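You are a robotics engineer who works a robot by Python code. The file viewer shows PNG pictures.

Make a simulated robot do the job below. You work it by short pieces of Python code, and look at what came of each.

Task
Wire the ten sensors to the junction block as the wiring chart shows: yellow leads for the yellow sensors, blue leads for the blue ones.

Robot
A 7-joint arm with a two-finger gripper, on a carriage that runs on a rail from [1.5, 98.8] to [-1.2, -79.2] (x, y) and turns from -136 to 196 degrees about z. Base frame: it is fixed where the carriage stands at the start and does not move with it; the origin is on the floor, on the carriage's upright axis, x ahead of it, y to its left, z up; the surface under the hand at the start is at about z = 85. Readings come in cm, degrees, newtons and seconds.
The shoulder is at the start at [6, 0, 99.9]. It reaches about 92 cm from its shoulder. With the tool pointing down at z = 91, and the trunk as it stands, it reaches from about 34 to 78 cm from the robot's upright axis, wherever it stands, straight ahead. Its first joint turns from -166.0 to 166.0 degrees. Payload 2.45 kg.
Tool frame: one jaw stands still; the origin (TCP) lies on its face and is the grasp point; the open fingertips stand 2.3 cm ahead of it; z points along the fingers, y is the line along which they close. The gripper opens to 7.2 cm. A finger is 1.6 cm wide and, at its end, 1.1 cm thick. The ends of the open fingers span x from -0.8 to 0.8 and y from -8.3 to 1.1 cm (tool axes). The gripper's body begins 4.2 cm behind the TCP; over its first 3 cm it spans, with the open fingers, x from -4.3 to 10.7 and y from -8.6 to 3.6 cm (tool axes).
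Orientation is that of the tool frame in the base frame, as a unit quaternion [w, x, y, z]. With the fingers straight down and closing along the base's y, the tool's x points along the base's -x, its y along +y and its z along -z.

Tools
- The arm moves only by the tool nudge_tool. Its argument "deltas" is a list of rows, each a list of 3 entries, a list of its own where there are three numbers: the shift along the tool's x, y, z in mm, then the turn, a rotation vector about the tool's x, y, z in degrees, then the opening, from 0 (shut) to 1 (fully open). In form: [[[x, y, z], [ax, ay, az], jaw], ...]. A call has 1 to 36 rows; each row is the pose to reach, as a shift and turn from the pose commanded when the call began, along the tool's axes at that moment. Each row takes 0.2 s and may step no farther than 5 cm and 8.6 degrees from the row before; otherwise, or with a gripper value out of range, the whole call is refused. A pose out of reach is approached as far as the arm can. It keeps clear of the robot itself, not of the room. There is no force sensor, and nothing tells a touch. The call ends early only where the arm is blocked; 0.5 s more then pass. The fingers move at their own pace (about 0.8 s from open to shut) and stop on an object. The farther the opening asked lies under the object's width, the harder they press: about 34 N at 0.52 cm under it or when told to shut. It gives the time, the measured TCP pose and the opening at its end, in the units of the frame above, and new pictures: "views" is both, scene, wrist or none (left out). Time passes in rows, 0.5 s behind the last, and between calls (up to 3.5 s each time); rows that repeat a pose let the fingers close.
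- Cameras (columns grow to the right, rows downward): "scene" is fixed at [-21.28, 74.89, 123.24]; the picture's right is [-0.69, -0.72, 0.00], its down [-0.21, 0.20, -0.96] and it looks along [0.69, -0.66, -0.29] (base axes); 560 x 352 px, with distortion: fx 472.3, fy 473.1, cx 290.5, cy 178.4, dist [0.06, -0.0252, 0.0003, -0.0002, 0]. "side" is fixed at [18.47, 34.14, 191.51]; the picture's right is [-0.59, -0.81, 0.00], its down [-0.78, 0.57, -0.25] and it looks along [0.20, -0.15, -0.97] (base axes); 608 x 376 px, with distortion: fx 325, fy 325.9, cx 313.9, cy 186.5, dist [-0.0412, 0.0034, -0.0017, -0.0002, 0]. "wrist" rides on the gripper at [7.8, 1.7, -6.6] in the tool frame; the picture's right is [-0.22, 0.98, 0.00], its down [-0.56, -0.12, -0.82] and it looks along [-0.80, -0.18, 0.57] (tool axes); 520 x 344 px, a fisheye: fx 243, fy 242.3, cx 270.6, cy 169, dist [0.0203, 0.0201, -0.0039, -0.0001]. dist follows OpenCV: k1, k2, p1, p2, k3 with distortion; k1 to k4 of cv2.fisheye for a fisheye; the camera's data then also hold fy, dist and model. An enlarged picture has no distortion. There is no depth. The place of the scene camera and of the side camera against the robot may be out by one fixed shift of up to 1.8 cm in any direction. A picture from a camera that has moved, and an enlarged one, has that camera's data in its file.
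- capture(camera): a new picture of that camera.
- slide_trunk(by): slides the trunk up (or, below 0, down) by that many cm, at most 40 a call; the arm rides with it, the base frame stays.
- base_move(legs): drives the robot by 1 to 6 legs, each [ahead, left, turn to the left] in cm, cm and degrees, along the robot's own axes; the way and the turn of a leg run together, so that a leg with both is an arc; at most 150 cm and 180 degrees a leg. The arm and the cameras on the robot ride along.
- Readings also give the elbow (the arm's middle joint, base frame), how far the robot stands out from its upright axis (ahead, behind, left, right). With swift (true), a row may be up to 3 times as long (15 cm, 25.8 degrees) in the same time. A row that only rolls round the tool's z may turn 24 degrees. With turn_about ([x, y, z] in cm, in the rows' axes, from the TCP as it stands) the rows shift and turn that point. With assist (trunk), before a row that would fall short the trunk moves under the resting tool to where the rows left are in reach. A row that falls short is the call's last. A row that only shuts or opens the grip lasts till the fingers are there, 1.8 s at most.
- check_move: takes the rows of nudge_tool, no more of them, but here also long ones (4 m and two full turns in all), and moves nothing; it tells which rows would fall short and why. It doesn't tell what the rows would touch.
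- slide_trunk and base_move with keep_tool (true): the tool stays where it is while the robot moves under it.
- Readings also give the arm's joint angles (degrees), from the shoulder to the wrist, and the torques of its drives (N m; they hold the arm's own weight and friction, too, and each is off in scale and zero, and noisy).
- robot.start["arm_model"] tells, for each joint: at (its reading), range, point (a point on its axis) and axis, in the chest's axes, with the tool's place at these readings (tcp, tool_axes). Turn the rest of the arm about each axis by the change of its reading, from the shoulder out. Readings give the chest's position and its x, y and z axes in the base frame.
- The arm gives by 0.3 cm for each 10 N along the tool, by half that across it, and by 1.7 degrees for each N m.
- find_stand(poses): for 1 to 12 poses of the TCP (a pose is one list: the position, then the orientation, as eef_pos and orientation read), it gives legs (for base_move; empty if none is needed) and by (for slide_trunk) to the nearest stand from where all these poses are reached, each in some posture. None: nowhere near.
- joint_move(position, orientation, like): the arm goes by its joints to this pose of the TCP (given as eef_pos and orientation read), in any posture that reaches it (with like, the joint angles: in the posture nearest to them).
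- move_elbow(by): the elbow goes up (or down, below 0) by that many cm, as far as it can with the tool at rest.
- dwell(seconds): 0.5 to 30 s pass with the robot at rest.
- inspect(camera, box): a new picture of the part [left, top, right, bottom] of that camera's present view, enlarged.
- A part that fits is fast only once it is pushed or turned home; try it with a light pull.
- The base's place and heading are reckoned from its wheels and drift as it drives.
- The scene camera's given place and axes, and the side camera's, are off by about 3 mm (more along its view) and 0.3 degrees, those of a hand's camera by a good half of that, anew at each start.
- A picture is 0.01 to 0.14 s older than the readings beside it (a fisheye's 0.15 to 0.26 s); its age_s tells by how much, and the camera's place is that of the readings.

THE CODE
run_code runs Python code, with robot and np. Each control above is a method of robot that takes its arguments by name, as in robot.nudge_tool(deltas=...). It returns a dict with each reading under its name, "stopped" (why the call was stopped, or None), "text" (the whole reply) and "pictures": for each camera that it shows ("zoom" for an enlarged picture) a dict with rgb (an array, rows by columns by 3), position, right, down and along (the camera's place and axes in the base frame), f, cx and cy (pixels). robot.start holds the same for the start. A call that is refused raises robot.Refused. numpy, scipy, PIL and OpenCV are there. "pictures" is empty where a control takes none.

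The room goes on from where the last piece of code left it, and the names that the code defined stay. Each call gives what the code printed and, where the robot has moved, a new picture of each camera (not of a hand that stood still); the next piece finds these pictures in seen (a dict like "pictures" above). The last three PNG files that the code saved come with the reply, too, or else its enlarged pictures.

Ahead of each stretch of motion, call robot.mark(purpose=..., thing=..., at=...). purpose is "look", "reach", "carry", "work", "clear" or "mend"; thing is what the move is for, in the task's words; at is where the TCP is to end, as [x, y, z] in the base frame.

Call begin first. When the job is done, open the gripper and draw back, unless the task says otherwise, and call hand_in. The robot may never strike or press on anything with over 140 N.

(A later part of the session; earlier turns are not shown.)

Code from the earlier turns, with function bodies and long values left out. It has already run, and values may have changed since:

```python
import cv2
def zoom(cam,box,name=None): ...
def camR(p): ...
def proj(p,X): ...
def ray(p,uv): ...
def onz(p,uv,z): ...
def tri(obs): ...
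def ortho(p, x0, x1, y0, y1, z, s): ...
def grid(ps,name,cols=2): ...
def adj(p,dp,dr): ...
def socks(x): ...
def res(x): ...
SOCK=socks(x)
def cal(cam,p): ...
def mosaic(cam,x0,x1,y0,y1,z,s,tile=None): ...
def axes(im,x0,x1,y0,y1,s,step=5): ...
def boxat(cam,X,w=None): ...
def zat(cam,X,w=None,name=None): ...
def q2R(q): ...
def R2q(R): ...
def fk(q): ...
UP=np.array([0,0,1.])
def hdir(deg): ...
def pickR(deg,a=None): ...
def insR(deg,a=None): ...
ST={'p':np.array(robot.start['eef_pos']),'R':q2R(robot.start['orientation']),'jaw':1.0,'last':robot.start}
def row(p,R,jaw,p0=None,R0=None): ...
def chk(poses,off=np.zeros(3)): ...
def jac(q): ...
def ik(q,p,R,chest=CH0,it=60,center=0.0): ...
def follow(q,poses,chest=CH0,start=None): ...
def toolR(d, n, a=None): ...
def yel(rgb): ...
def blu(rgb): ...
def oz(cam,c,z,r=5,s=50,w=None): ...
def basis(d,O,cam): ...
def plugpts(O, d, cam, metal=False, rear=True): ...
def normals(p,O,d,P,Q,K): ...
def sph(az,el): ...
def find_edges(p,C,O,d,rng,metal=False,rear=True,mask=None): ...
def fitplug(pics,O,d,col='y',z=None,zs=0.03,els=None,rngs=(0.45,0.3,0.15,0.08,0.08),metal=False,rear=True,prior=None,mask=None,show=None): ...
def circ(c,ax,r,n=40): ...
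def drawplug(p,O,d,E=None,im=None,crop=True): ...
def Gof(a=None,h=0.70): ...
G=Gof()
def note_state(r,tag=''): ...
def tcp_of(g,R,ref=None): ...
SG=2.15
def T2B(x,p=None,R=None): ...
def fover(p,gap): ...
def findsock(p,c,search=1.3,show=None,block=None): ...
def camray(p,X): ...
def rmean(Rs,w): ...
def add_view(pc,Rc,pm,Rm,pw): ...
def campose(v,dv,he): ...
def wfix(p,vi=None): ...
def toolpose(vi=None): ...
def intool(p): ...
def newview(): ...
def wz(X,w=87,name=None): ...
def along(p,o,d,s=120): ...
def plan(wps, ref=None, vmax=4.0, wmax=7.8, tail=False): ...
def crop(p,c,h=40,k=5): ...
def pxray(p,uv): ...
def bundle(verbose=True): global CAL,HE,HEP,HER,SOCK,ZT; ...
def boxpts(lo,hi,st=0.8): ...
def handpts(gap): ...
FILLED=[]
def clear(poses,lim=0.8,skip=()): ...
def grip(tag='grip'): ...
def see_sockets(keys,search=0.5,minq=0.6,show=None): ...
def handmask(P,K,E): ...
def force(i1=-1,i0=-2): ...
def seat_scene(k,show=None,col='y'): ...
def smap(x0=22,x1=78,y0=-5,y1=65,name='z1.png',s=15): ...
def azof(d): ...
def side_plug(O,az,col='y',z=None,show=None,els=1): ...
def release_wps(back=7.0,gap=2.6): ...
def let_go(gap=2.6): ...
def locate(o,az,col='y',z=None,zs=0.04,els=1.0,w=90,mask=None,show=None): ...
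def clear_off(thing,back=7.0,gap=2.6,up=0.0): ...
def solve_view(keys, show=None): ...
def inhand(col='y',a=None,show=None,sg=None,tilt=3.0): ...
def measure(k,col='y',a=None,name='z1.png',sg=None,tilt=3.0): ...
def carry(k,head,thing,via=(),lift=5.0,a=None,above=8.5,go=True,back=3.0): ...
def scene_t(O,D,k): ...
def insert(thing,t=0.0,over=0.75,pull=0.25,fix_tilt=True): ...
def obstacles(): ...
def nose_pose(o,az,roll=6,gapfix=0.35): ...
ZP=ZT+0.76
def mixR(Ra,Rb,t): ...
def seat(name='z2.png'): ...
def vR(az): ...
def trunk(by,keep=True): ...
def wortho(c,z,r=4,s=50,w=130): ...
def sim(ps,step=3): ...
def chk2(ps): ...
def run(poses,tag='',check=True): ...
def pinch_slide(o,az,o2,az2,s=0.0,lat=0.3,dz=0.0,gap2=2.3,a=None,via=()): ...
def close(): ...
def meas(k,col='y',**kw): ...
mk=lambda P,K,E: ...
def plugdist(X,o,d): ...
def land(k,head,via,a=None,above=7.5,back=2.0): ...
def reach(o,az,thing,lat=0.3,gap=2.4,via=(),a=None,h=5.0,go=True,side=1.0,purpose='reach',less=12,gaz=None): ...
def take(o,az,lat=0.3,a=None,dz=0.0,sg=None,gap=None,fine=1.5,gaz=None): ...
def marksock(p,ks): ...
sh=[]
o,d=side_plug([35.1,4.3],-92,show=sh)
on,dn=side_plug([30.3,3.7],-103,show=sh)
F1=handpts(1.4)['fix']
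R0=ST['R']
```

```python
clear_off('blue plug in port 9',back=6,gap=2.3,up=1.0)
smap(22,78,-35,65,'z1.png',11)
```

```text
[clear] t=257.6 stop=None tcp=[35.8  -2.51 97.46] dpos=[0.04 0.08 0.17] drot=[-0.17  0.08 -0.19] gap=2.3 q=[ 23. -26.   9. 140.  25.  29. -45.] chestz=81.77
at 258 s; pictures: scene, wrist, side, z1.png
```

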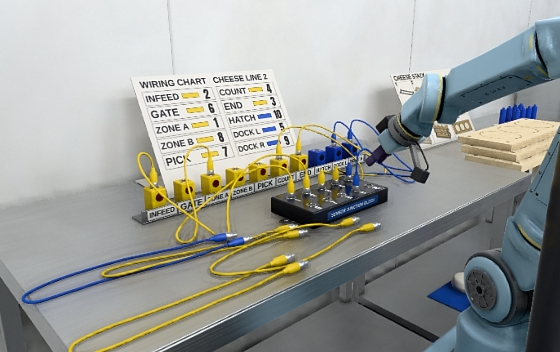

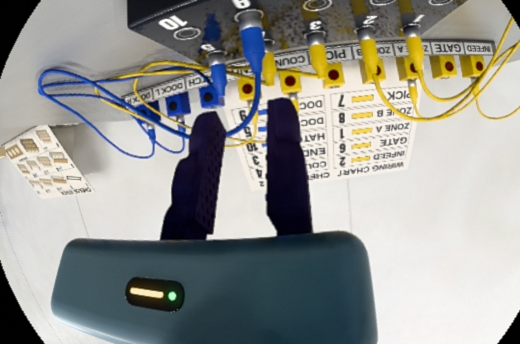

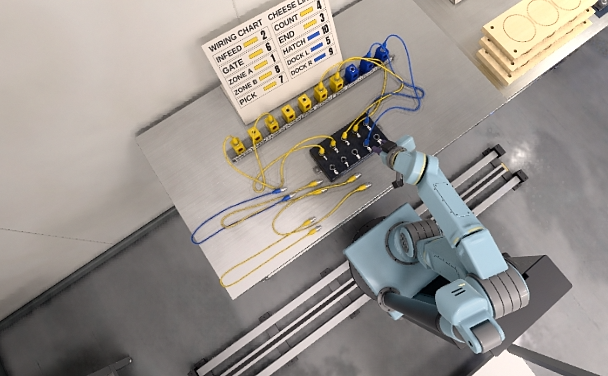

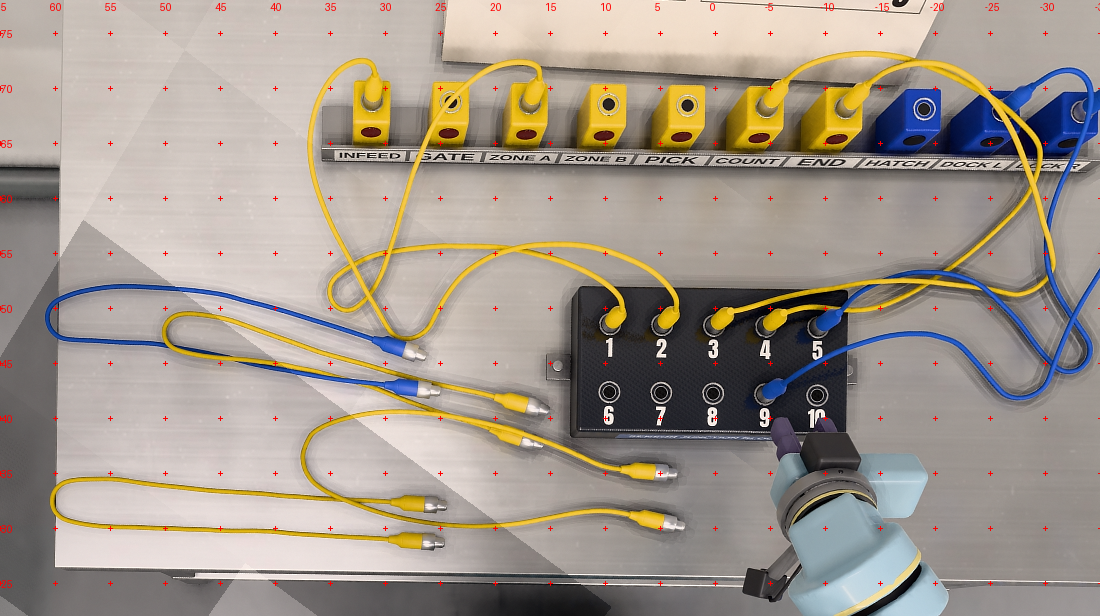

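```python
sh=[]
o,d=side_plug([35.04,4.49],-94.9,'y',show=sh); az=azof(d)
grid(sh,'z1.png',1)
for a in(45,40,37,35):
  for haz in(-95,-88):
    for lat in(0.3,):
        R=pickR(haz,a); g=o-SG*hdir(az)+R[:,1]*lat; g[2]=ZP
        fin=[(g+[0,0,dz]-R@Gof(a),R,2.4/7.2) for dz in(0,1.5,3)]
        Ri=insR(0,a); s0=SOCK[8]
        print(a,haz,lat,clear(fin,1.2),'| ins',clear([(s0+[0,0,SG-0.75]-Ri@Gof(a),Ri,2.4/7.2)],1.5))
```

```text
side [35.06  4.49 85.75] -94.7 (49, 0.09)
45 -95 0.3 {('body', 'block'): (-0.34, 0), ('box', 'block'): (-0.08, 0), ('fix', 'table'): (0.06, 0), ('mov', 'table'): (0.06, 0), ('mov', 'block'): (-0.08, 0)} | ins {('fix', 'block'): (0.27, 0), ('mov', 'block'): (0.27, 0), ('mov', 'plug9'): (0.87, 0)}
45 -88 0.3 {('body', 'block'): (-0.34, 0), ('box', 'block'): (0.02, 0), ('fix', 'table'): (0.06, 0), ('mov', 'table'): (0.06, 0), ('mov', 'block'): (0.23, 0)} | ins {('fix', 'block'): (0.27, 0), ('mov', 'block'): (0.27, 0), ('mov', 'plug9'): (0.87, 0)}
40 -95 0.3 {('body', 'block'): (0.17, 0), ('box', 'block'): (0.04, 0), ('fix', 'table'): (0.06, 0), ('mov', 'table'): (0.06, 0), ('mov', 'block'): (-0.06, 0)} | ins {('fix', 'block'): (0.3, 0), ('mov', 'block'): (0.3, 0), ('mov', 'plug9'): (0.97, 0)}
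40 -88 0.3 {('body', 'block'): (0.17, 0), ('box', 'block'): (0.26, 0), ('fix', 'table'): (0.06, 0), ('mov', 'table'): (0.06, 0), ('mov', 'block'): (0.22, 0)} | ins {('fix', 'block'): (0.3, 0), ('mov', 'block'): (0.3, 0), ('mov', 'plug9'): (0.97, 0)}
37 -95 0.3 {('body', 'block'): (0.46, 0), ('box', 'block'): (0.27, 0), ('fix', 'table'): (0.06, 0), ('mov', 'table'): (0.06, 0), ('mov', 'block'): (-0.03, 0)} | ins {('cam', 'table'): (1.02, 0), ('fix', 'block'): (0.32, 0), ('mov', 'block'): (0.32, 0), ('mov', 'plug9'): (1.04, 0)}
37 -88 0.3 {('body', 'block'): (0.46, 0), ('box', 'block'): (0.4, 0), ('fix', 'table'): (0.06, 0), ('mov', 'table'): (0.06, 0), ('mov', 'block'): (0.22, 0)} | ins {('cam', 'table'): (1.02, 0), ('fix', 'block'): (0.32, 0), ('mov', 'block'): (0.32, 0), ('mov', 'plug9'): (1.04, 0)}
35 -95 0.3 {('body', 'block'): (0.65, 0), ('box', 'block'): (0.24, 0), ('fix', 'table'): (0.06, 0), ('mov', 'table'): (0.06, 0), ('mov', 'block'): (-0.03, 0)} | ins {('cam', 'table'): (0.55, 0), ('fix', 'block'): (0.34, 0), ('mov', 'block'): (0.34, 0), ('mov', 'plug9'): (1.08, 0)}
35 -88 0.3 {('body', 'block'): (0.65, 0), ('box', 'block'): (0.6, 0), ('fix', 'table'): (0.06, 0), ('mov', 'table'): (0.06, 0), ('mov', 'block'): (0.22, 0)} | ins {('cam', 'table'): (0.55, 0), ('fix', 'block'): (0.34, 0), ('mov', 'block'): (0.34, 0), ('mov', 'plug9'): (1.08, 0)}
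at 258 s; pictures: z1.png
```

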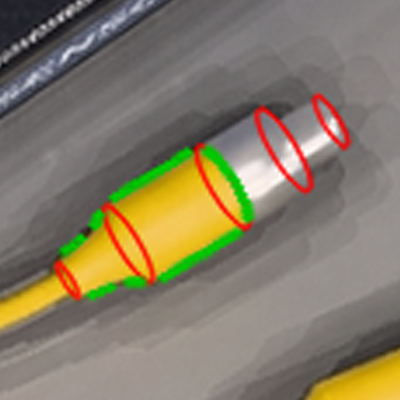

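```python
A=38; haz=-87
for A,haz,lat,gap in[(38,-87,0.4,2.3),(38,-85,0.45,2.4),(37,-86,0.4,2.3)]:
    R=pickR(haz,A); g=o-SG*hdir(az)+R[:,1]*lat; g[2]=ZP+0.05
    print(A,haz,clear([(g+[0,0,dz]-R@Gof(A),R,gap/7.2) for dz in(0,1.5,3)],1.0))
A=38
for hd in(0,10,20):
    Ri=insR(hd,A); p=SOCK[8]+[0,0,SG-0.5]-Ri@Gof(A); X=handpts(2.3)['cam']@Ri.T+p
    print(hd,clear([(p,Ri,2.3/7.2)],1.5),'cam',X.min(0),X.max(0),'lowest',X[X[:,2].argmin()])
ps=reach(o,-87,'yellow lead for ZONE B',lat=0.4,gap=2.3,a=A,gaz=az,via=[(np.array([34.5,2.5,99]),mixR(ST['R'],pickR(-87,A),0.45))],go=False,side=1.0)
chk2(ps)
z=zat('side',[44,38,86],70); z2=zat('scene',[44,38,86],130)
grid([z,z2],'z1.png',2)
```

```text
38 -87 {('body', 'block'): (0.41, 0), ('box', 'block'): (0.39, 0), ('fix', 'table'): (0.11, 0), ('mov', 'table'): (0.11, 0), ('mov', 'block'): (0.43, 0)}
38 -85 {('body', 'block'): (0.41, 0), ('box', 'block'): (0.47, 0), ('fix', 'table'): (0.11, 0), ('mov', 'table'): (0.11, 0), ('mov', 'block'): (0.41, 0)}
37 -86 {('body', 'block'): (0.51, 0), ('box', 'block'): (0.5, 0), ('fix', 'table'): (0.11, 0), ('mov', 'table'): (0.11, 0), ('mov', 'block'): (0.44, 0)}
0 {('fix', 'block'): (0.56, 0), ('mov', 'block'): (0.56, 0), ('mov', 'plug9'): (1.09, 0)} cam [26.29  1.8  86.5 ] [30.79  5.91 90.98] lowest [27.25  2.79 86.5 ]
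10 {('fix', 'block'): (0.56, 0), ('mov', 'block'): (0.56, 0), ('mov', 'plug9'): (0.64, 0)} cam [26.19 -0.33 86.5 ] [30.35  3.42 90.98] lowest [27.18  0.27 86.5 ]
20 {('fix', 'block'): (0.56, 0), ('mov', 'block'): (0.56, 0), ('mov', 'plug9'): (0.33, 0)} cam [26.12 -2.93 86.5 ] [30.68  1.37 90.98] lowest [27.55 -2.23 86.5 ]
rows 19 way {} grasp {('body', 'block'): (0.36, 0), ('box', 'block'): (0.36, 0), ('mov', 'block'): (0.43, 0)}
every row is in reach
at 258 s; pictures: scene, wrist, side, z1.png
```

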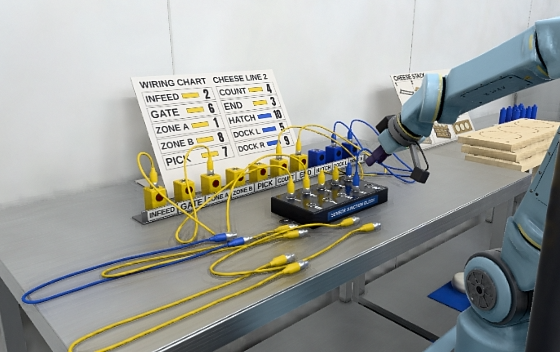

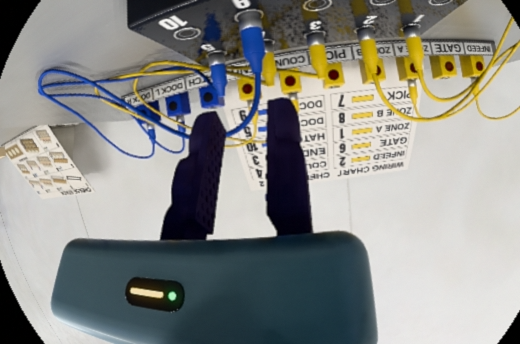

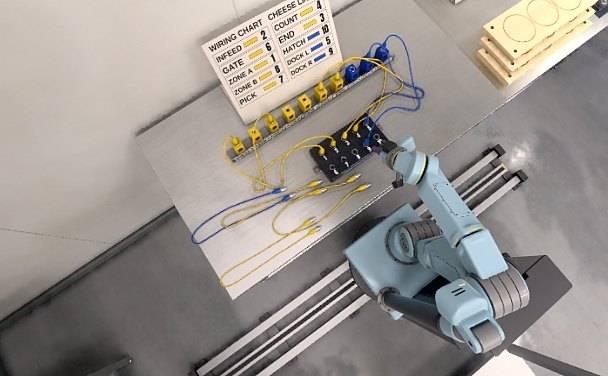

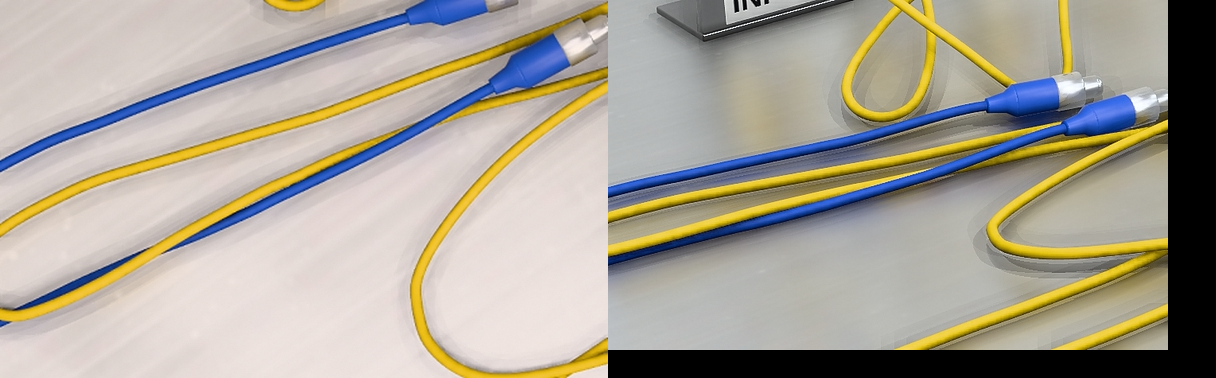

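```python
A=38
reach(o,-87,'yellow lead for ZONE B',lat=0.4,gap=2.3,a=A,gaz=az,via=[(np.array([34.5,2.5,99]),mixR(ST['R'],pickR(-87,A),0.45))],side=1.0)
o,d=locate(o,az,'y'); az=azof(d)
```

```text
rows 19 way {} grasp {('body', 'block'): (0.36, 0), ('box', 'block'): (0.36, 0), ('mov', 'block'): (0.43, 0)}
[reach] t=261.8 stop=None tcp=[32.9   7.59 92.4 ] dpos=[-0.16  0.2   0.04] drot=[ 0.1   0.08 -0.03] gap=2.3 q=[ 11.  -0.  46. 126. -60.  94. -73.] chestz=81.81
wrist [34.94  4.51 85.79] -95.0 el -0.6 (49, 0.3) moved [-0.11  0.02  0.05]
at 262 s; pictures: scene, wrist, side, z1.png
```

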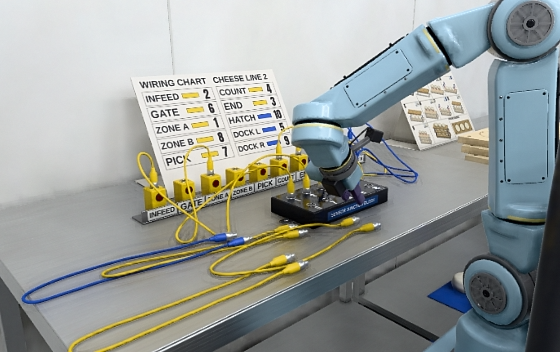

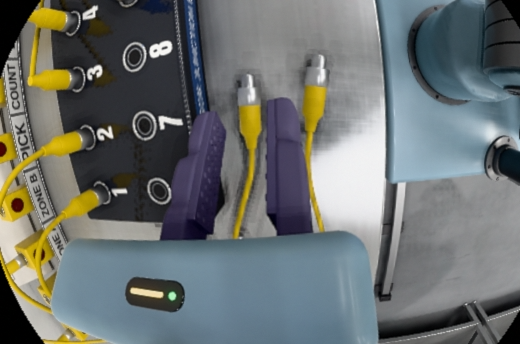

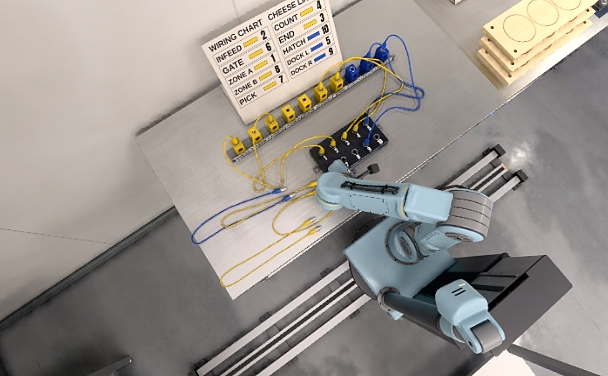

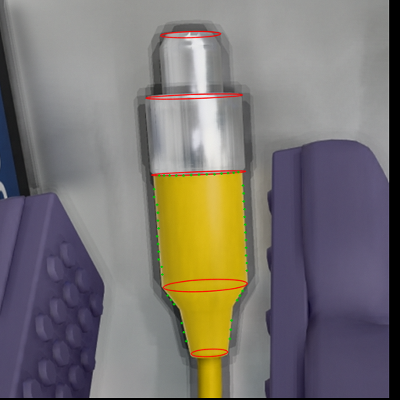

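```python
take(o,-87,lat=0.4,a=A,dz=0.05,gaz=az)
carry(8,0,'yellow lead for ZONE B to port 8',a=A,lift=5.0,above=7.0,back=2.5,go=False)
```

```text
take {('mov', 'block'): (0.53, 4), ('body', 'block'): (0.41, 5), ('box', 'block'): (0.41, 5)}
[take] t=264.0 stop=None tcp=[33.88  7.48 87.58] dpos=[-0.07 -0.08  0.18] drot=[ 0.1   0.08 -0.03] gap=1.32 q=[  9.   7.  46. 130. -63.  88. -61.] chestz=81.81
rows 23 way {} seated {}
at 264 s; pictures: scene, wrist, side
```

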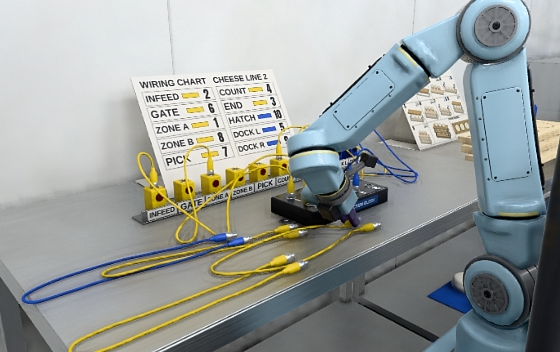

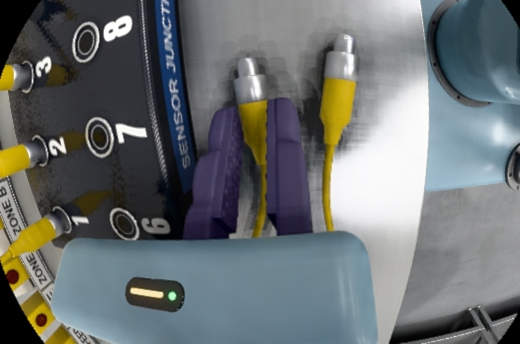

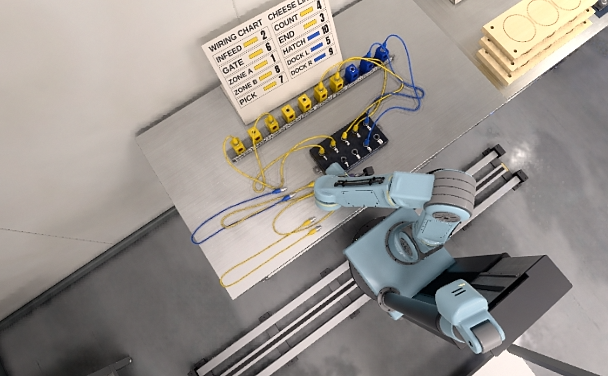

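```python
carry(8,0,'yellow lead for ZONE B to port 8',a=A,lift=5.0,above=7.0,back=2.5)
meas(8,'y',a=A)
```

```text
rows 23 way {} seated {}
[carry] t=268.8 stop=None tcp=[40.06  1.92 94.1 ] dpos=[-0.05  0.04  0.2 ] drot=[-0.15  0.05  0.05] gap=1.32 q=[  9. -18.  11. 144.  31.   1. -28.] chestz=81.79
 sock 8 [-0.05  0.01  0.  ] 0.645 0.42 
 sock 7 [-0.09 -0.07  0.  ] 0.641 0.42 
 sock 10 [-0.08 -0.18  0.  ] 0.641 0.33 
 sock 6 [-0.04 -0.09  0.  ] 0.586 0.32 
 view dv [0. 0. 0. 0. 0. 0.] true-cmd [-0.02  0.02  0.15] res 0.0
 in hand: s 2.27 n 0.097 y -0.636 tilt n,y [-0.18  0.22] (50, 0.11)
 collar-socket [0.18 0.12 2.19] tip [0.17 0.12 1.29] axis [-0.003, 0.002, -1.0]
 scene t 0.14 17.4 6.2
at 274 s; pictures: scene, wrist, side, z1.png
```

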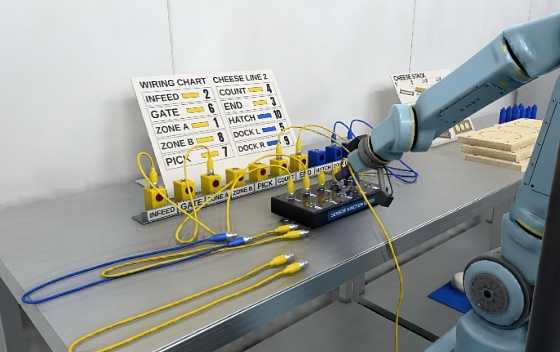

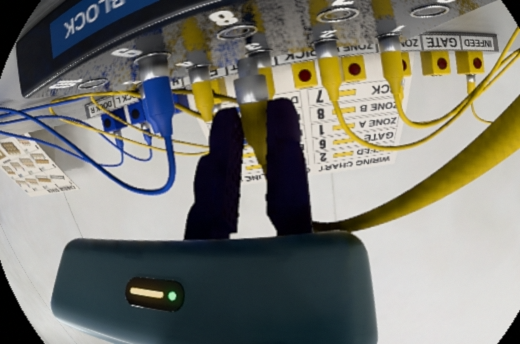

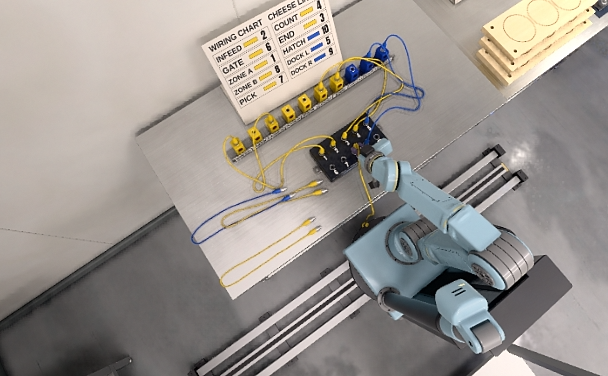

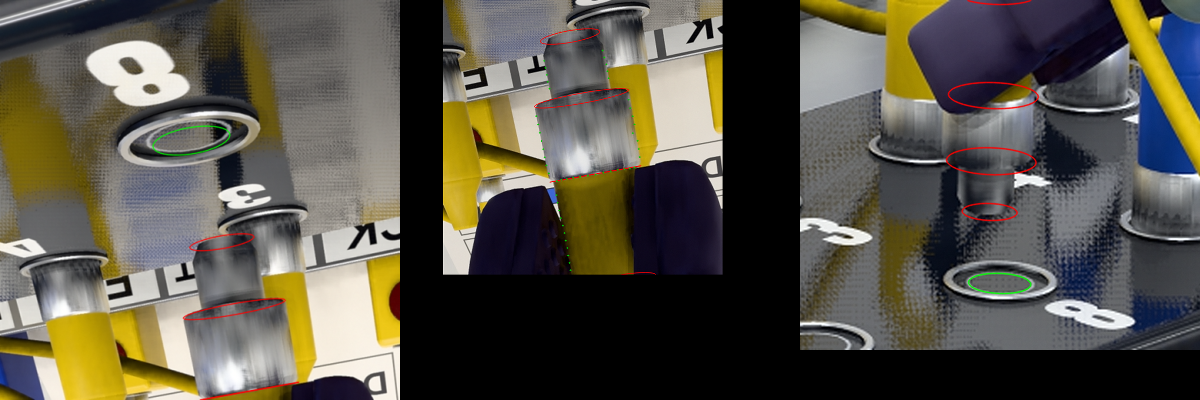

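```python
a1=zoom('side',[320,130,420,250]); a2=zoom('scene',[290,110,470,352]); 
grid([a1,a2],'z1.png',2)
a3=zoom('side',[345,205,395,245]); a4=zoom('scene',[300,115,400,215])
grid([a3,a4],'z2.png',2)
print(ST['last'].keys()); print(ST['last']['text'])
```

```text
dict_keys(['stopped', 'text', 'clock', 'eef_pos', 'orientation', 'finger_gap', 'joint angles', 'joint torques', 'elbow', "joints allow a turn about the tool's z of", 'trunk travel left (down, up)', 'robot x, y, heading', 'stands out', 'chest position', 'chest axes', 'pictures'])
clock: 268.8
eef_pos: [40.06, 1.92, 94.1]
orientation: [0.438, -0.001, 0.899, -0.001]
finger_gap: 1.32
joint angles: [8.8, -17.5, 11.0, 144.2, 30.6, 1.4, -27.7]
joint torques: [0.28, -4.12, -0.06, -8.0, 0.02, -1.01, -0.15]
elbow: [-2.17, 2.26, 121.95]
joints allow a turn about the tool's z of: [220.0, -260.0]
trunk travel left (down, up): [-30.2, 28.8]
robot x, y, heading: [0.17, -0.11, 0.2]
stands out: [42.5, 22.8, 120.0, 100.4]
chest position: [0.01, -0.08, 81.79]
chest axes: [[1.0, 0.0, -0.0001], [0.0, 1.0, 0.0], [0.0001, 0.0, 1.0]]
at 280 s; pictures: z1.png, z2.png
```

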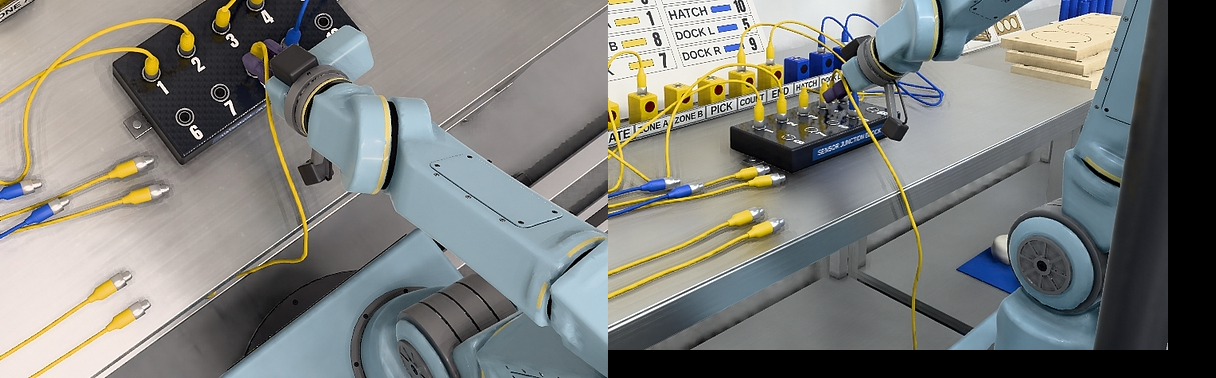

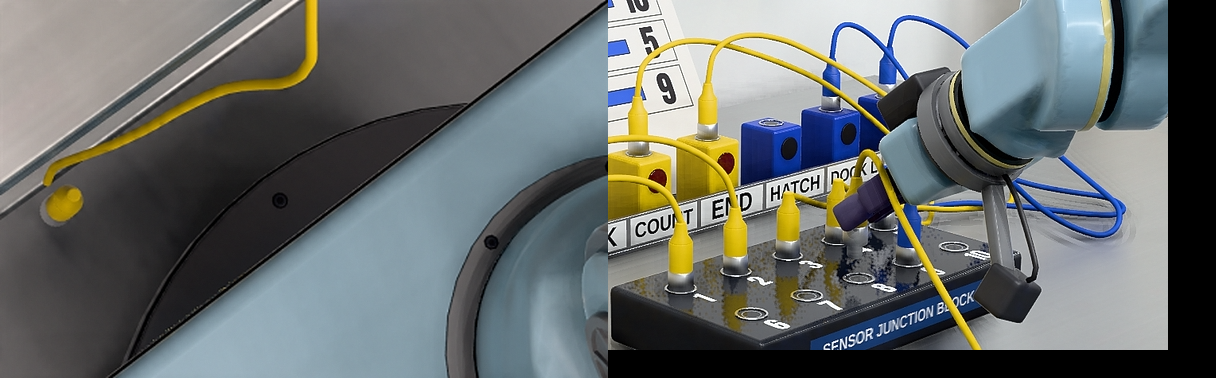

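```python
a3=zoom('side',[342,218,362,234]); a4=zoom('side',[340,215,380,240])
grid([a3,a4],'z2.png',2)
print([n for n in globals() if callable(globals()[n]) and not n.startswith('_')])
```

```text
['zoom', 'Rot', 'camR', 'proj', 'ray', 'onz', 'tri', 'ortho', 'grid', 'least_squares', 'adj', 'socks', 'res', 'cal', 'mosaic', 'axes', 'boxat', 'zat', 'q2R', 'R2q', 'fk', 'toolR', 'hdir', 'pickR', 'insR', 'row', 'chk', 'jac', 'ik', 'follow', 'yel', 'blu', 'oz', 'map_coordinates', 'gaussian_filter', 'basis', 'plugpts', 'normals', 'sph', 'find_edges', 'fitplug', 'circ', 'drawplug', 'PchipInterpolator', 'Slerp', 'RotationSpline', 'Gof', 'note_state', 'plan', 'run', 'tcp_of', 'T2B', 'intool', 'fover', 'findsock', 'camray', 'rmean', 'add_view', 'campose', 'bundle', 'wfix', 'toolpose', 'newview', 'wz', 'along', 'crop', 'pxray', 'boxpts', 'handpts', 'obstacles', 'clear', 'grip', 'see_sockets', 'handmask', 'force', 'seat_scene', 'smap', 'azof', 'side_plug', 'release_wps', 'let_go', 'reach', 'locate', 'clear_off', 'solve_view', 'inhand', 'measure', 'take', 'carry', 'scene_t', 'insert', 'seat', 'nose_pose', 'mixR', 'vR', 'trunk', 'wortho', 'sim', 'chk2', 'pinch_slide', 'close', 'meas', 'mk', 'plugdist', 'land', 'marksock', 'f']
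at 284 s; pictures: z2.png
```

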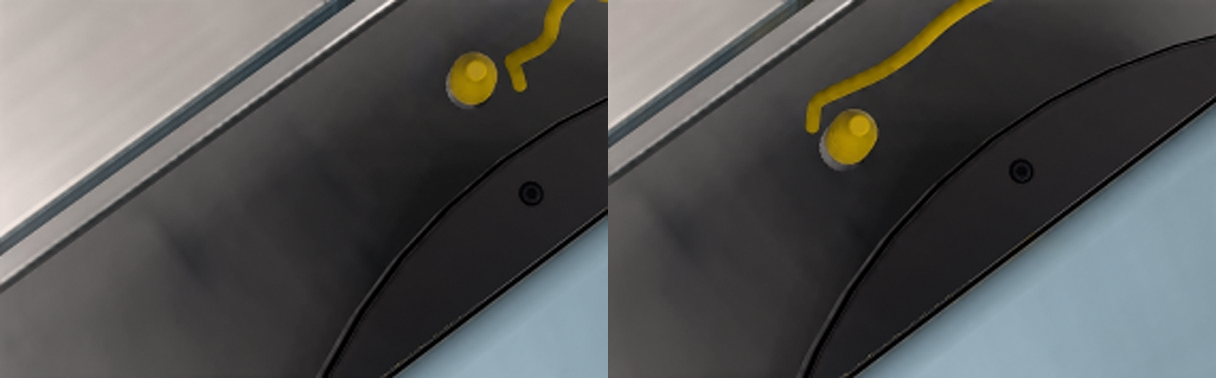

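```python
am=robot.start['arm_model']; print(am if len(str(am))<2500 else str(am)[:2500])
def hangR(h,el=0.0):
    z=hdir(h)*np.cos(np.radians(el))+UP*np.sin(np.radians(el)); x=hdir(h-90); return np.stack([x,np.cross(z,x),z],1)
Ga=Gof(A)
wps=[(np.array([39,4,102]),mixR(ST['R'],hangR(10,-25),0.3),None,3.0),(np.array([35,8,122]),hangR(12,-15),None,4.0),(np.array([33,11,145]),hangR(18,10),None,4.0),(np.array([34,14,158]),hangR(22,20),None,2.5)]
ps=plan(wps,ref=Ga,tail=True); print(len(ps),clear(ps)); chk2(ps)
```

```text
{'at': [-22.73, 7.87, -34.5, 93.74, -24.34, 95.57, -41.18], 'range': [[-164.0, 164.0], [-84.0, 118.0], [-147.0, 147.0], [2.0, 147.0], [-164.0, 164.0], [-164.0, 164.0], [-172.0, 172.0]], 'point': [[6.0, 0.0, -16.84], [6.0, 0.0, 0.0], [7.54, 0.65, 12.06], [14.85, 1.36, 39.77], [25.55, -0.67, 41.69], [46.74, -5.3, 37.78], [46.74, -5.3, 30.78]], 'axis': [[0.0, 0.0, -1.0], [-0.3864, 0.9223, 0.0], [0.1263, 0.0529, 0.9906], [0.199, 0.9769, -0.0776], [0.9615, -0.21, -0.1772], [0.5703, 0.6517, -0.5], [0.0001, 0.0001, -1.0]], 'slides': [False, False, False, False, False, False, False], 'tcp': [46.74, -5.3, 19.62], 'tool_axes': [[-1.0, 0.0001, -0.0001], [0.0001, 1.0, 0.0001], [0.0001, 0.0001, -1.0]]}
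27 {}
every row is in reach
at 288 s; pictures: scene, wrist, side
```

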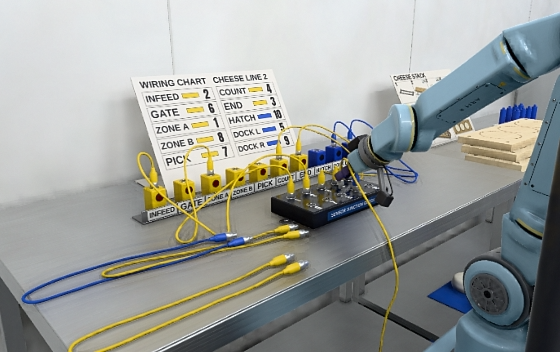

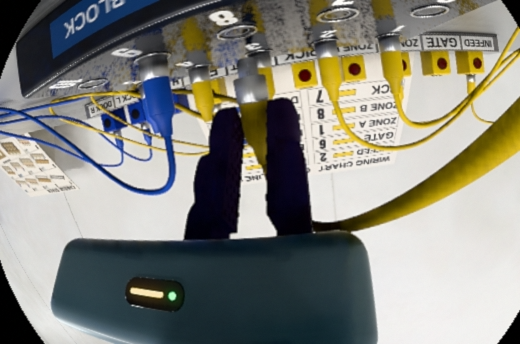

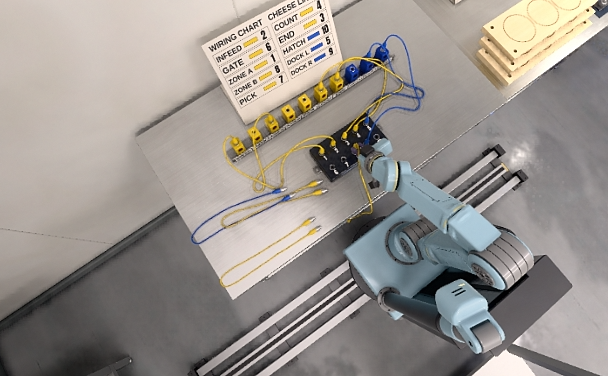

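```python
sim(ps)
robot.mark(purpose='mend',thing='yellow lead for ZONE B: lift its hanging end back over the table',at=list(map(float,ps[-1][0])))
run(ps,'lift')
```

```text
[40.  3. 99.] [ 15. -27.  17. 140.  19.  13. -37.] 0.0
[ 38.   5. 106.] [ 11. -33.  15. 134.   7.  19. -50.] 0.0
[ 37.   6. 112.] [  3. -36.  10. 129.  -2.  21. -63.] 0.0
[ 35.   7. 119.] [ -8. -36.   4. 121. -12.  26. -80.] 0.0
[ 34.   9. 129.] [-16. -35.   2. 108. -15.  29. -88.] 0.0
[ 33.  10. 140.] [-17. -30.   3.  91. -15.  29. -89.] 0.0
[ 33.  12. 149.] [-19. -23.   4.  74. -15.  31. -91.] 0.0
[ 34.  14. 156.] [-20. -14.   6.  54. -17.  37. -93.] 0.0
[ 34.  14. 158.] [-20. -11.   6.  48. -17.  38. -94.] 0.0
[ 34.  14. 158.] [-20. -11.   6.  48. -17.  38. -94.] 0.0
[lift] t=297.6 stop=None tcp=[ 32.67  13.33 156.77] dpos=[-0.03  0.1   0.09] drot=[-0.26 -0.06 -0.2 ] gap=1.32 q=[-71. -12. -18.  48. -59.  45. -77.] chestz=81.75
at 298 s; pictures: scene, wrist, side
```

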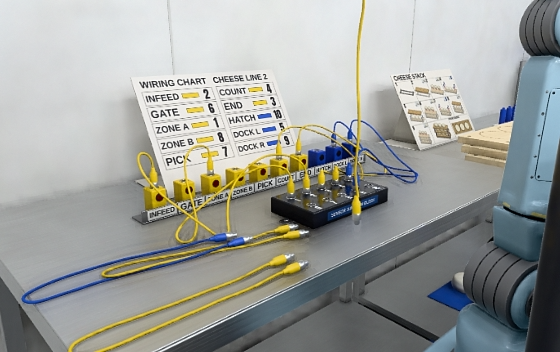

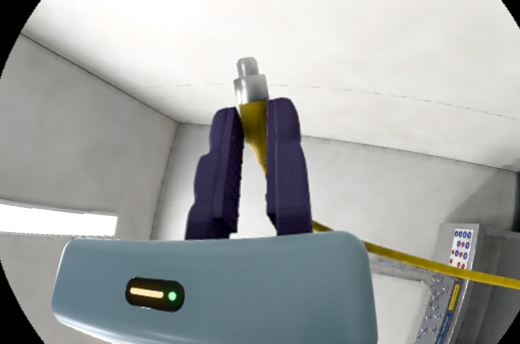

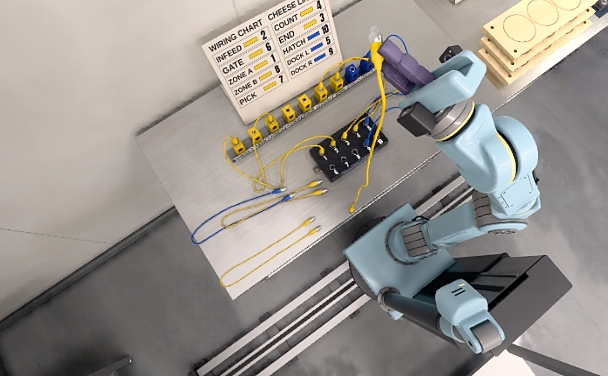

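```python
L=[]
for i in range(6):
    for c in('scene','side'):
        r=robot.capture(camera=c); p=r['pictures'][c]; L.append((c,r.get('clock'),p))
ims=[]
for c,t,p in L:
    im=p['rgb']; cr=im[170:240,320:400] if c=='scene' else im[175:245,315:395]
    ims.append(cv2.resize(cr,None,fx=2.5,fy=2.5,interpolation=cv2.INTER_CUBIC)); print(c,t,p.get('age_s'))
grid(ims[0::2]+ims[1::2],'z1.png',6)
```

```text
scene None 0.037
side None 0.07
scene None 0.047
side None 0.07
scene None 0.037
side None 0.06
scene None 0.094
side None 0.05
scene None 0.094
side None 0.05
scene None 0.083
side None 0.039
at 307 s; pictures: z1.png
```

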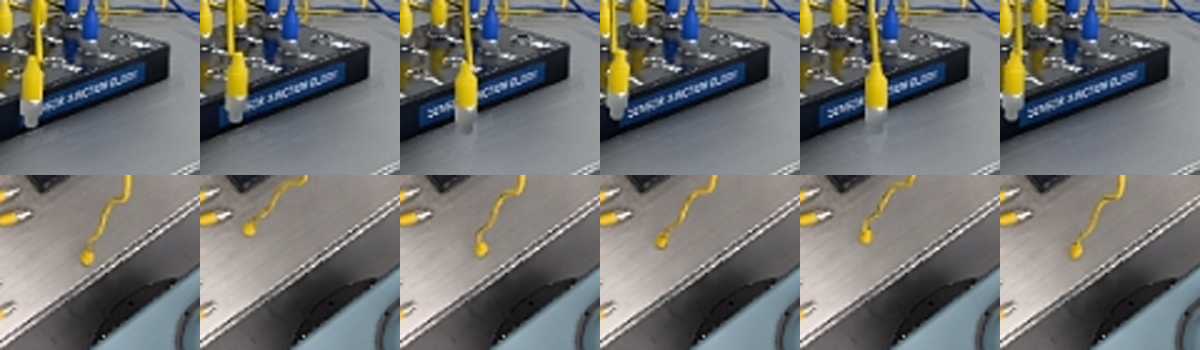

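```python
pc=cal('scene',L[0][2]); pd=cal('side',L[1][2])
X,e=tri([(pc,[337.5,220]),(pd,[344,202])]); print('tip mean',X,e)
Gp=ST['p']+ST['R']@Ga; print('G',Gp,'offset',X-Gp,np.linalg.norm(X-Gp))
print(ST['last']['elbow'])
```

```text
tip mean [30.38 14.81 89.97] [0.33114411239533487, 0.3311441123953355]
G [ 34.  14. 158.] offset [ -3.62   0.81 -68.03] 68.12912460714998
[5.2, -4.99, 122.45]
at 307 s; pictures: none, as the robot has not moved
```

```python
G0=ST['p']+ST['R']@Ga; R0=ST['R']; G1=np.array([40.5,41,154.5]); R1=hangR(46,38)
n=16; ps=[]
for i in range(1,n+1):
    u=i/n; s=u-np.sin(2*np.pi*u)/(2*np.pi); g=G0+(G1-G0)*s; g[2]=G0[2]+(G1[2]-G0[2])*u**2; R=mixR(R0,R1,s); ps.append((g-R@Ga,R,0.0))
sv=dict(ST); ST['p'],ST['R'],ST['jaw']=ps[-1]
ps2=plan([(np.array([40.7,39.5,151.5]),hangR(44,34),None,1.5),(np.array([41.5,33,144.5]),hangR(38,20),None,2.6),(np.array([45,23,132]),hangR(28,-2),None,3.2)],ref=Ga); ST.update(sv)
pp=ps+ps2; print(len(pp)); chk2(pp); sim(pp,4)
```

```text
29
every row is in reach
[ 35.  17. 158.] [-71. -11. -19.  50. -58.  40. -73.] 0.0
[ 37.  28. 157.] [-72.  -1. -24.  50. -52.  19. -56.] 0.0
[ 40.  39. 156.] [-63.  13. -21.  39. -41.   3. -46.] 0.01
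[ 40.  41. 154.] [-73.  16. -39.  41. -34.  -5. -39.] 0.01
[ 41.  38. 149.] [-107.    9.  -72.   61.  -24.   -6.  -52.] 0.01
[ 42.  31. 142.] [-164.   11. -147.   81.   -7.    4.  -79.] 14.6
[ 45.  24. 133.] [-162.   18. -147.   91.   48.   21. -138.] 9.88
[ 45.  23. 132.] [-161.   18. -147.   93.   48.   23. -139.] 0.21
at 310 s; pictures: scene, wrist, side
```

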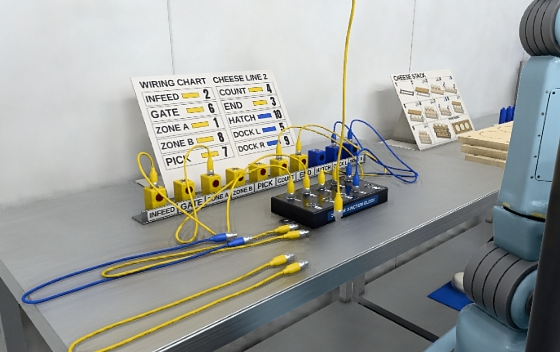

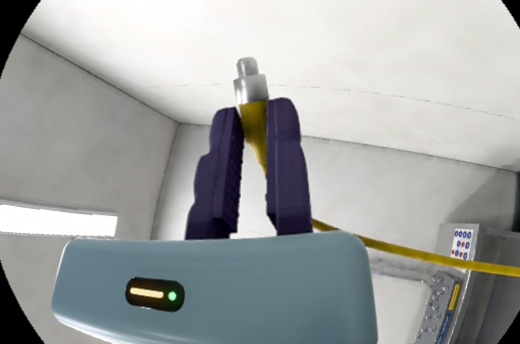

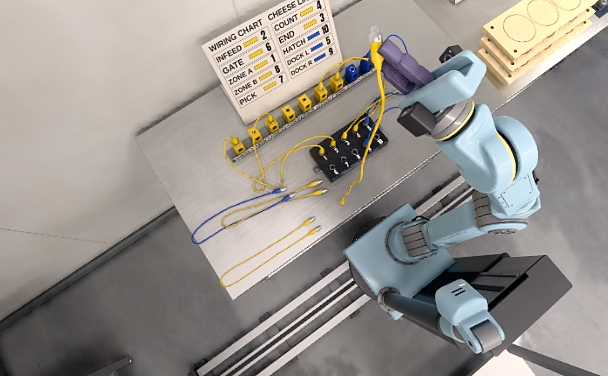

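```python
robot.mark(purpose='mend',thing='yellow lead for ZONE B: lay its free end on the table',at=list(map(float,pp[-1][0])))
run(pp,'lay')
smap(22,78,-15,65,'z1.png',12)
```

```text
[lay] t=318.1 stop=None tcp=[ 43.57  21.86 131.4 ] dpos=[ 0.12 -0.05  0.06] drot=[-0.1  -0.19  0.42] gap=1.32 q=[-54. -14. -16.  93. -48.  19. -57.] chestz=81.72
at 320 s; pictures: scene, wrist, side, z1.png
```

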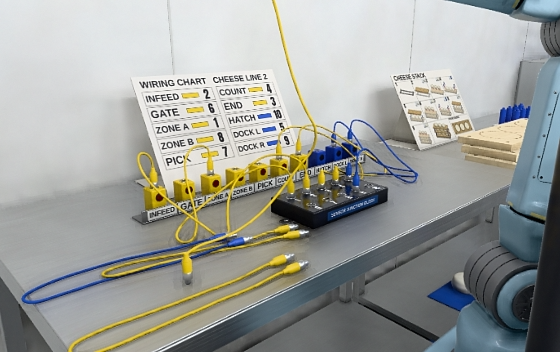

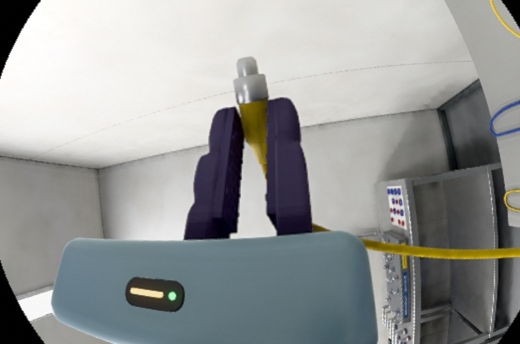

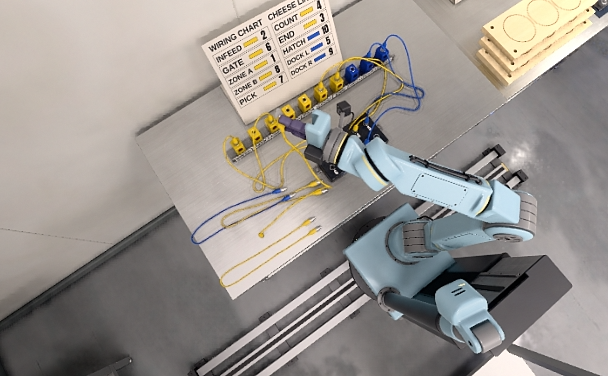

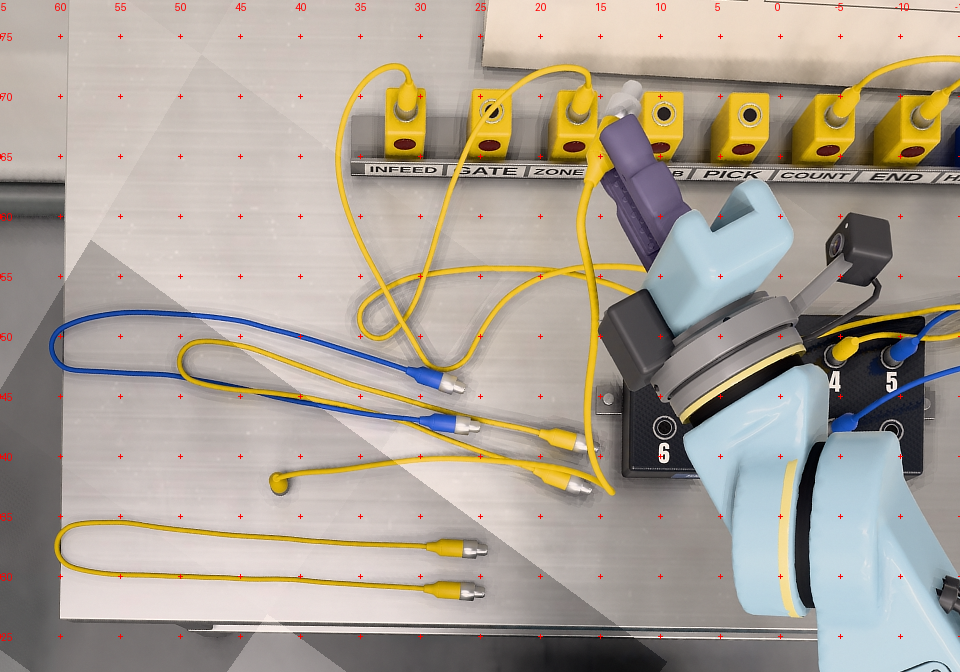

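```python
a1=zat('scene',[37.5,38,88],90); a2=zat('side',[37.5,40,87],45); grid([a1,a2],'z1.png',2)
hd=12; Ri=insR(hd,A); s0=SOCK['ZONE B']+hdir(hd)*0.1
via=[(np.array([54,15,119]),mixR(ST['R'],Ri,0.45),None,3.5),(np.array([61,11.5,106]),mixR(ST['R'],Ri,0.85),None,3.5)]
ps=plan(via+[(s0-hdir(hd)*1.5+[0,0,7.5],Ri),(s0+[0,0,4.3],Ri,None,2.0)],ref=Ga,tail=True); print(len(ps),clear(ps,1.5)); chk2(ps)
p=SOCK['ZONE B']+[0,0,SG-0.5]-Ri@Ga; X=handpts(2.3)['cam']@Ri.T+p; print(clear([(p,Ri,2.3/7.2)],1.5),X.min(0),X.max(0))
```

```text
18 {}
every row is in reach
{('cam', 'block'): (0.81, 0), ('fix', 'ZONE B'): (0.41, 0), ('mov', 'ZONE B'): (0.41, 0)} [50.49  9.01 89.09] [54.74 12.82 93.57]
at 320 s; pictures: scene, wrist, side, z1.png
```

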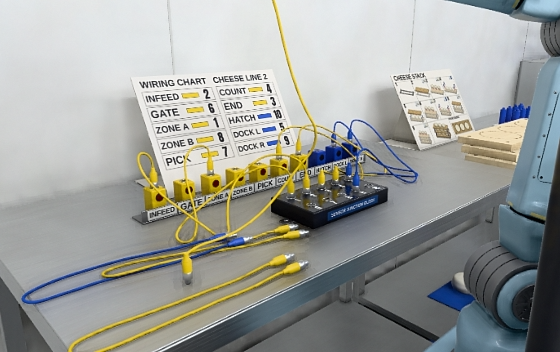

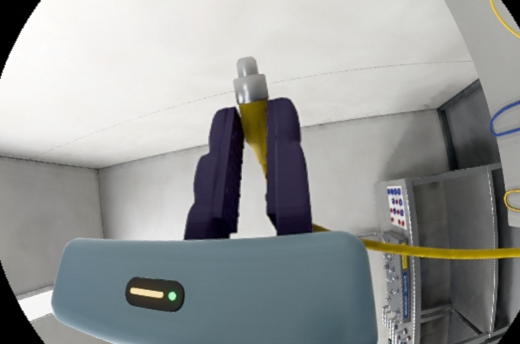

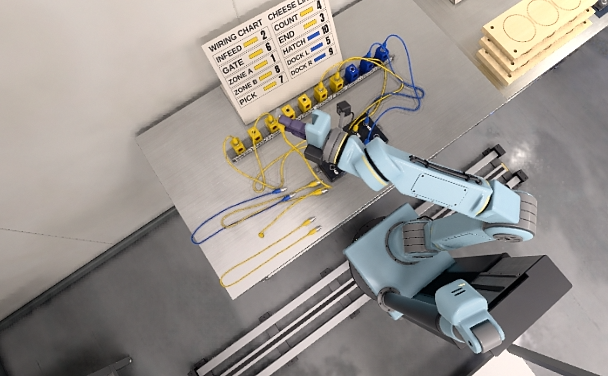

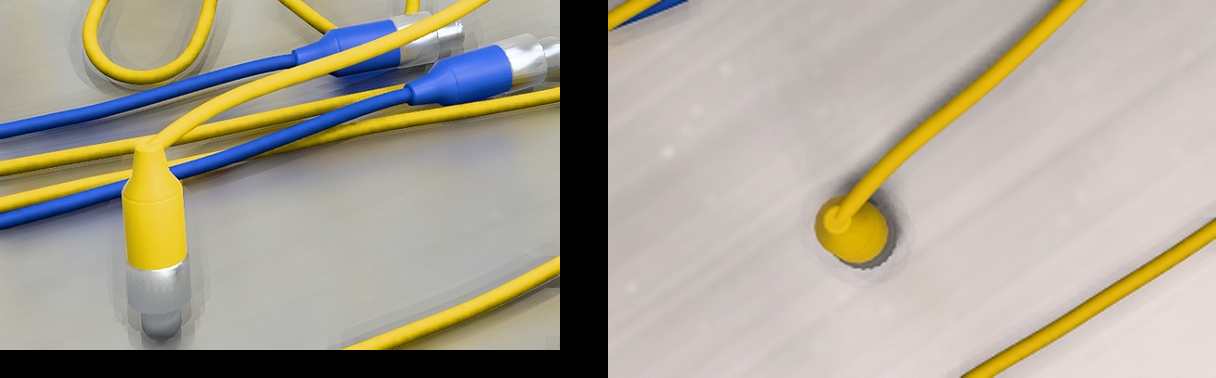

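```python
hd=30; Ri=insR(hd,A); s0=SOCK['ZONE B']+hdir(hd)*0.1
p=SOCK['ZONE B']+[0,0,SG-0.5]-Ri@Ga; X=handpts(2.3)['cam']@Ri.T+p; print(clear([(p,Ri,2.3/7.2)],1.5),X.min(0),X.max(0))
via=[(np.array([55,15,120]),mixR(ST['R'],Ri,0.45),None,3.5),(np.array([63,10.5,107]),mixR(ST['R'],Ri,0.9),None,3.5)]
robot.mark(purpose='carry',thing='yellow lead to the ZONE B sensor',at=tcp_of(s0+[0,0,SG],Ri,Ga))
land('ZONE B',hd,via,a=A,above=8,back=0.5)
meas('ZONE B','y',a=A)
```

```text
{('cam', 'block'): (1.17, 0), ('fix', 'ZONE B'): (0.41, 0), ('mov', 'ZONE B'): (0.41, 0)} [50.89  4.39 89.09] [55.7   9.19 93.57]
rows 18 way {} seated {}
[carry] t=324.1 stop=None tcp=[64.21 10.87 96.68] dpos=[-0.09  0.01  0.19] drot=[-0.21  0.14 -0.04] gap=1.32 q=[-47.  26. -58. 101.  69.  50. -98.] chestz=81.76
 sock ZONE B [-0.11  0.01  0.  ] 0.629 0.29 
 sock PICK [-0.22  0.1   0.  ] 0.512 1.0 used
 view dv [-0.   -0.03  0.07 -0.02 -0.   -0.  ] true-cmd [-0.01 -0.06  0.18] res 0.9
 in hand: s 2.3 n 0.06 y -0.638 tilt n,y [-0.65 -0.28] (50, 0.1)
 collar-socket [0.07 0.07 2.18] tip [0.06 0.06 1.28] axis [-0.008, -0.013, -1.0]
 scene t 0.1 15.6 4.1
at 324 s; pictures: scene, wrist, side, z1.png
```

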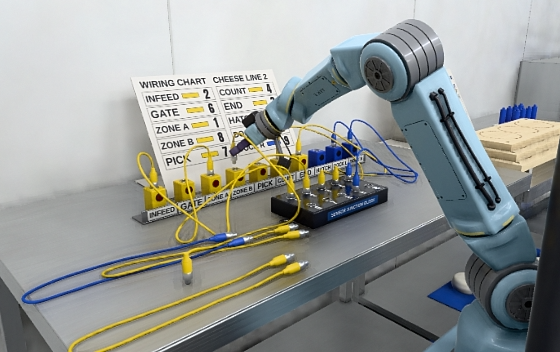

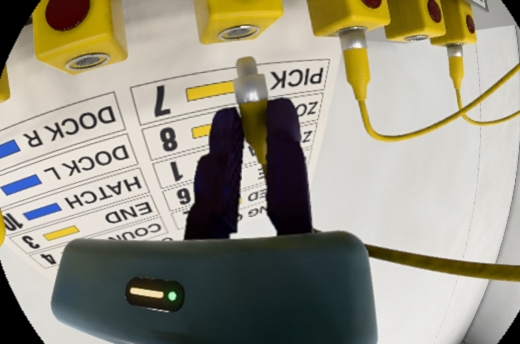

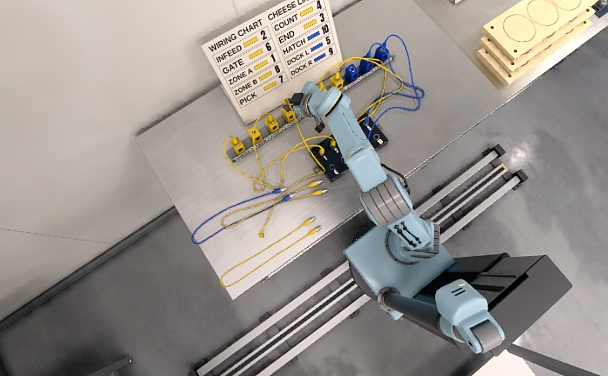

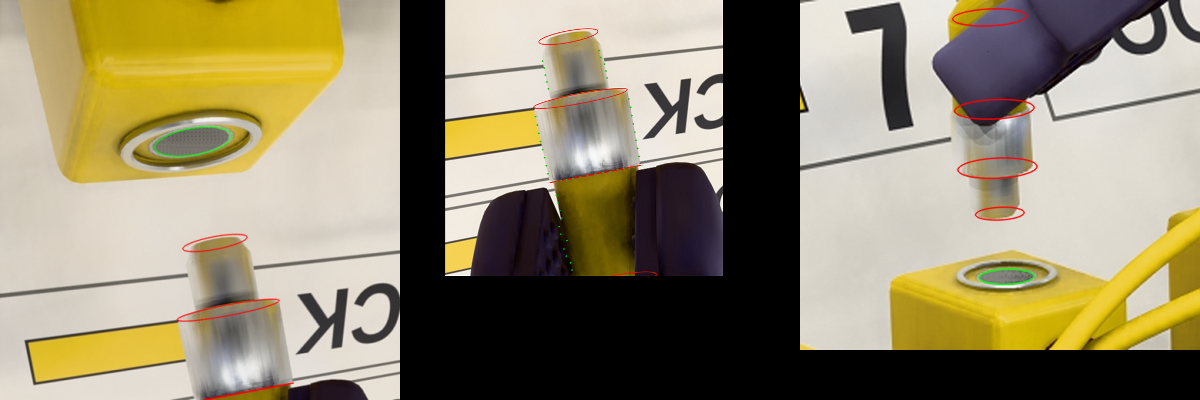

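```python
insert('yellow plug into the ZONE B sensor',t=0.08)
```

```text
[insert] t=326.4 stop=None tcp=[64.12 10.87 94.5 ] dpos=[-0.04  0.1  -0.07] drot=[-0.29  0.43 -0.31] gap=1.32 q=[ -46.   27.  -57.  103.   73.   50. -102.] chestz=81.78
at 326 s; pictures: scene, wrist, side, z2.png
```

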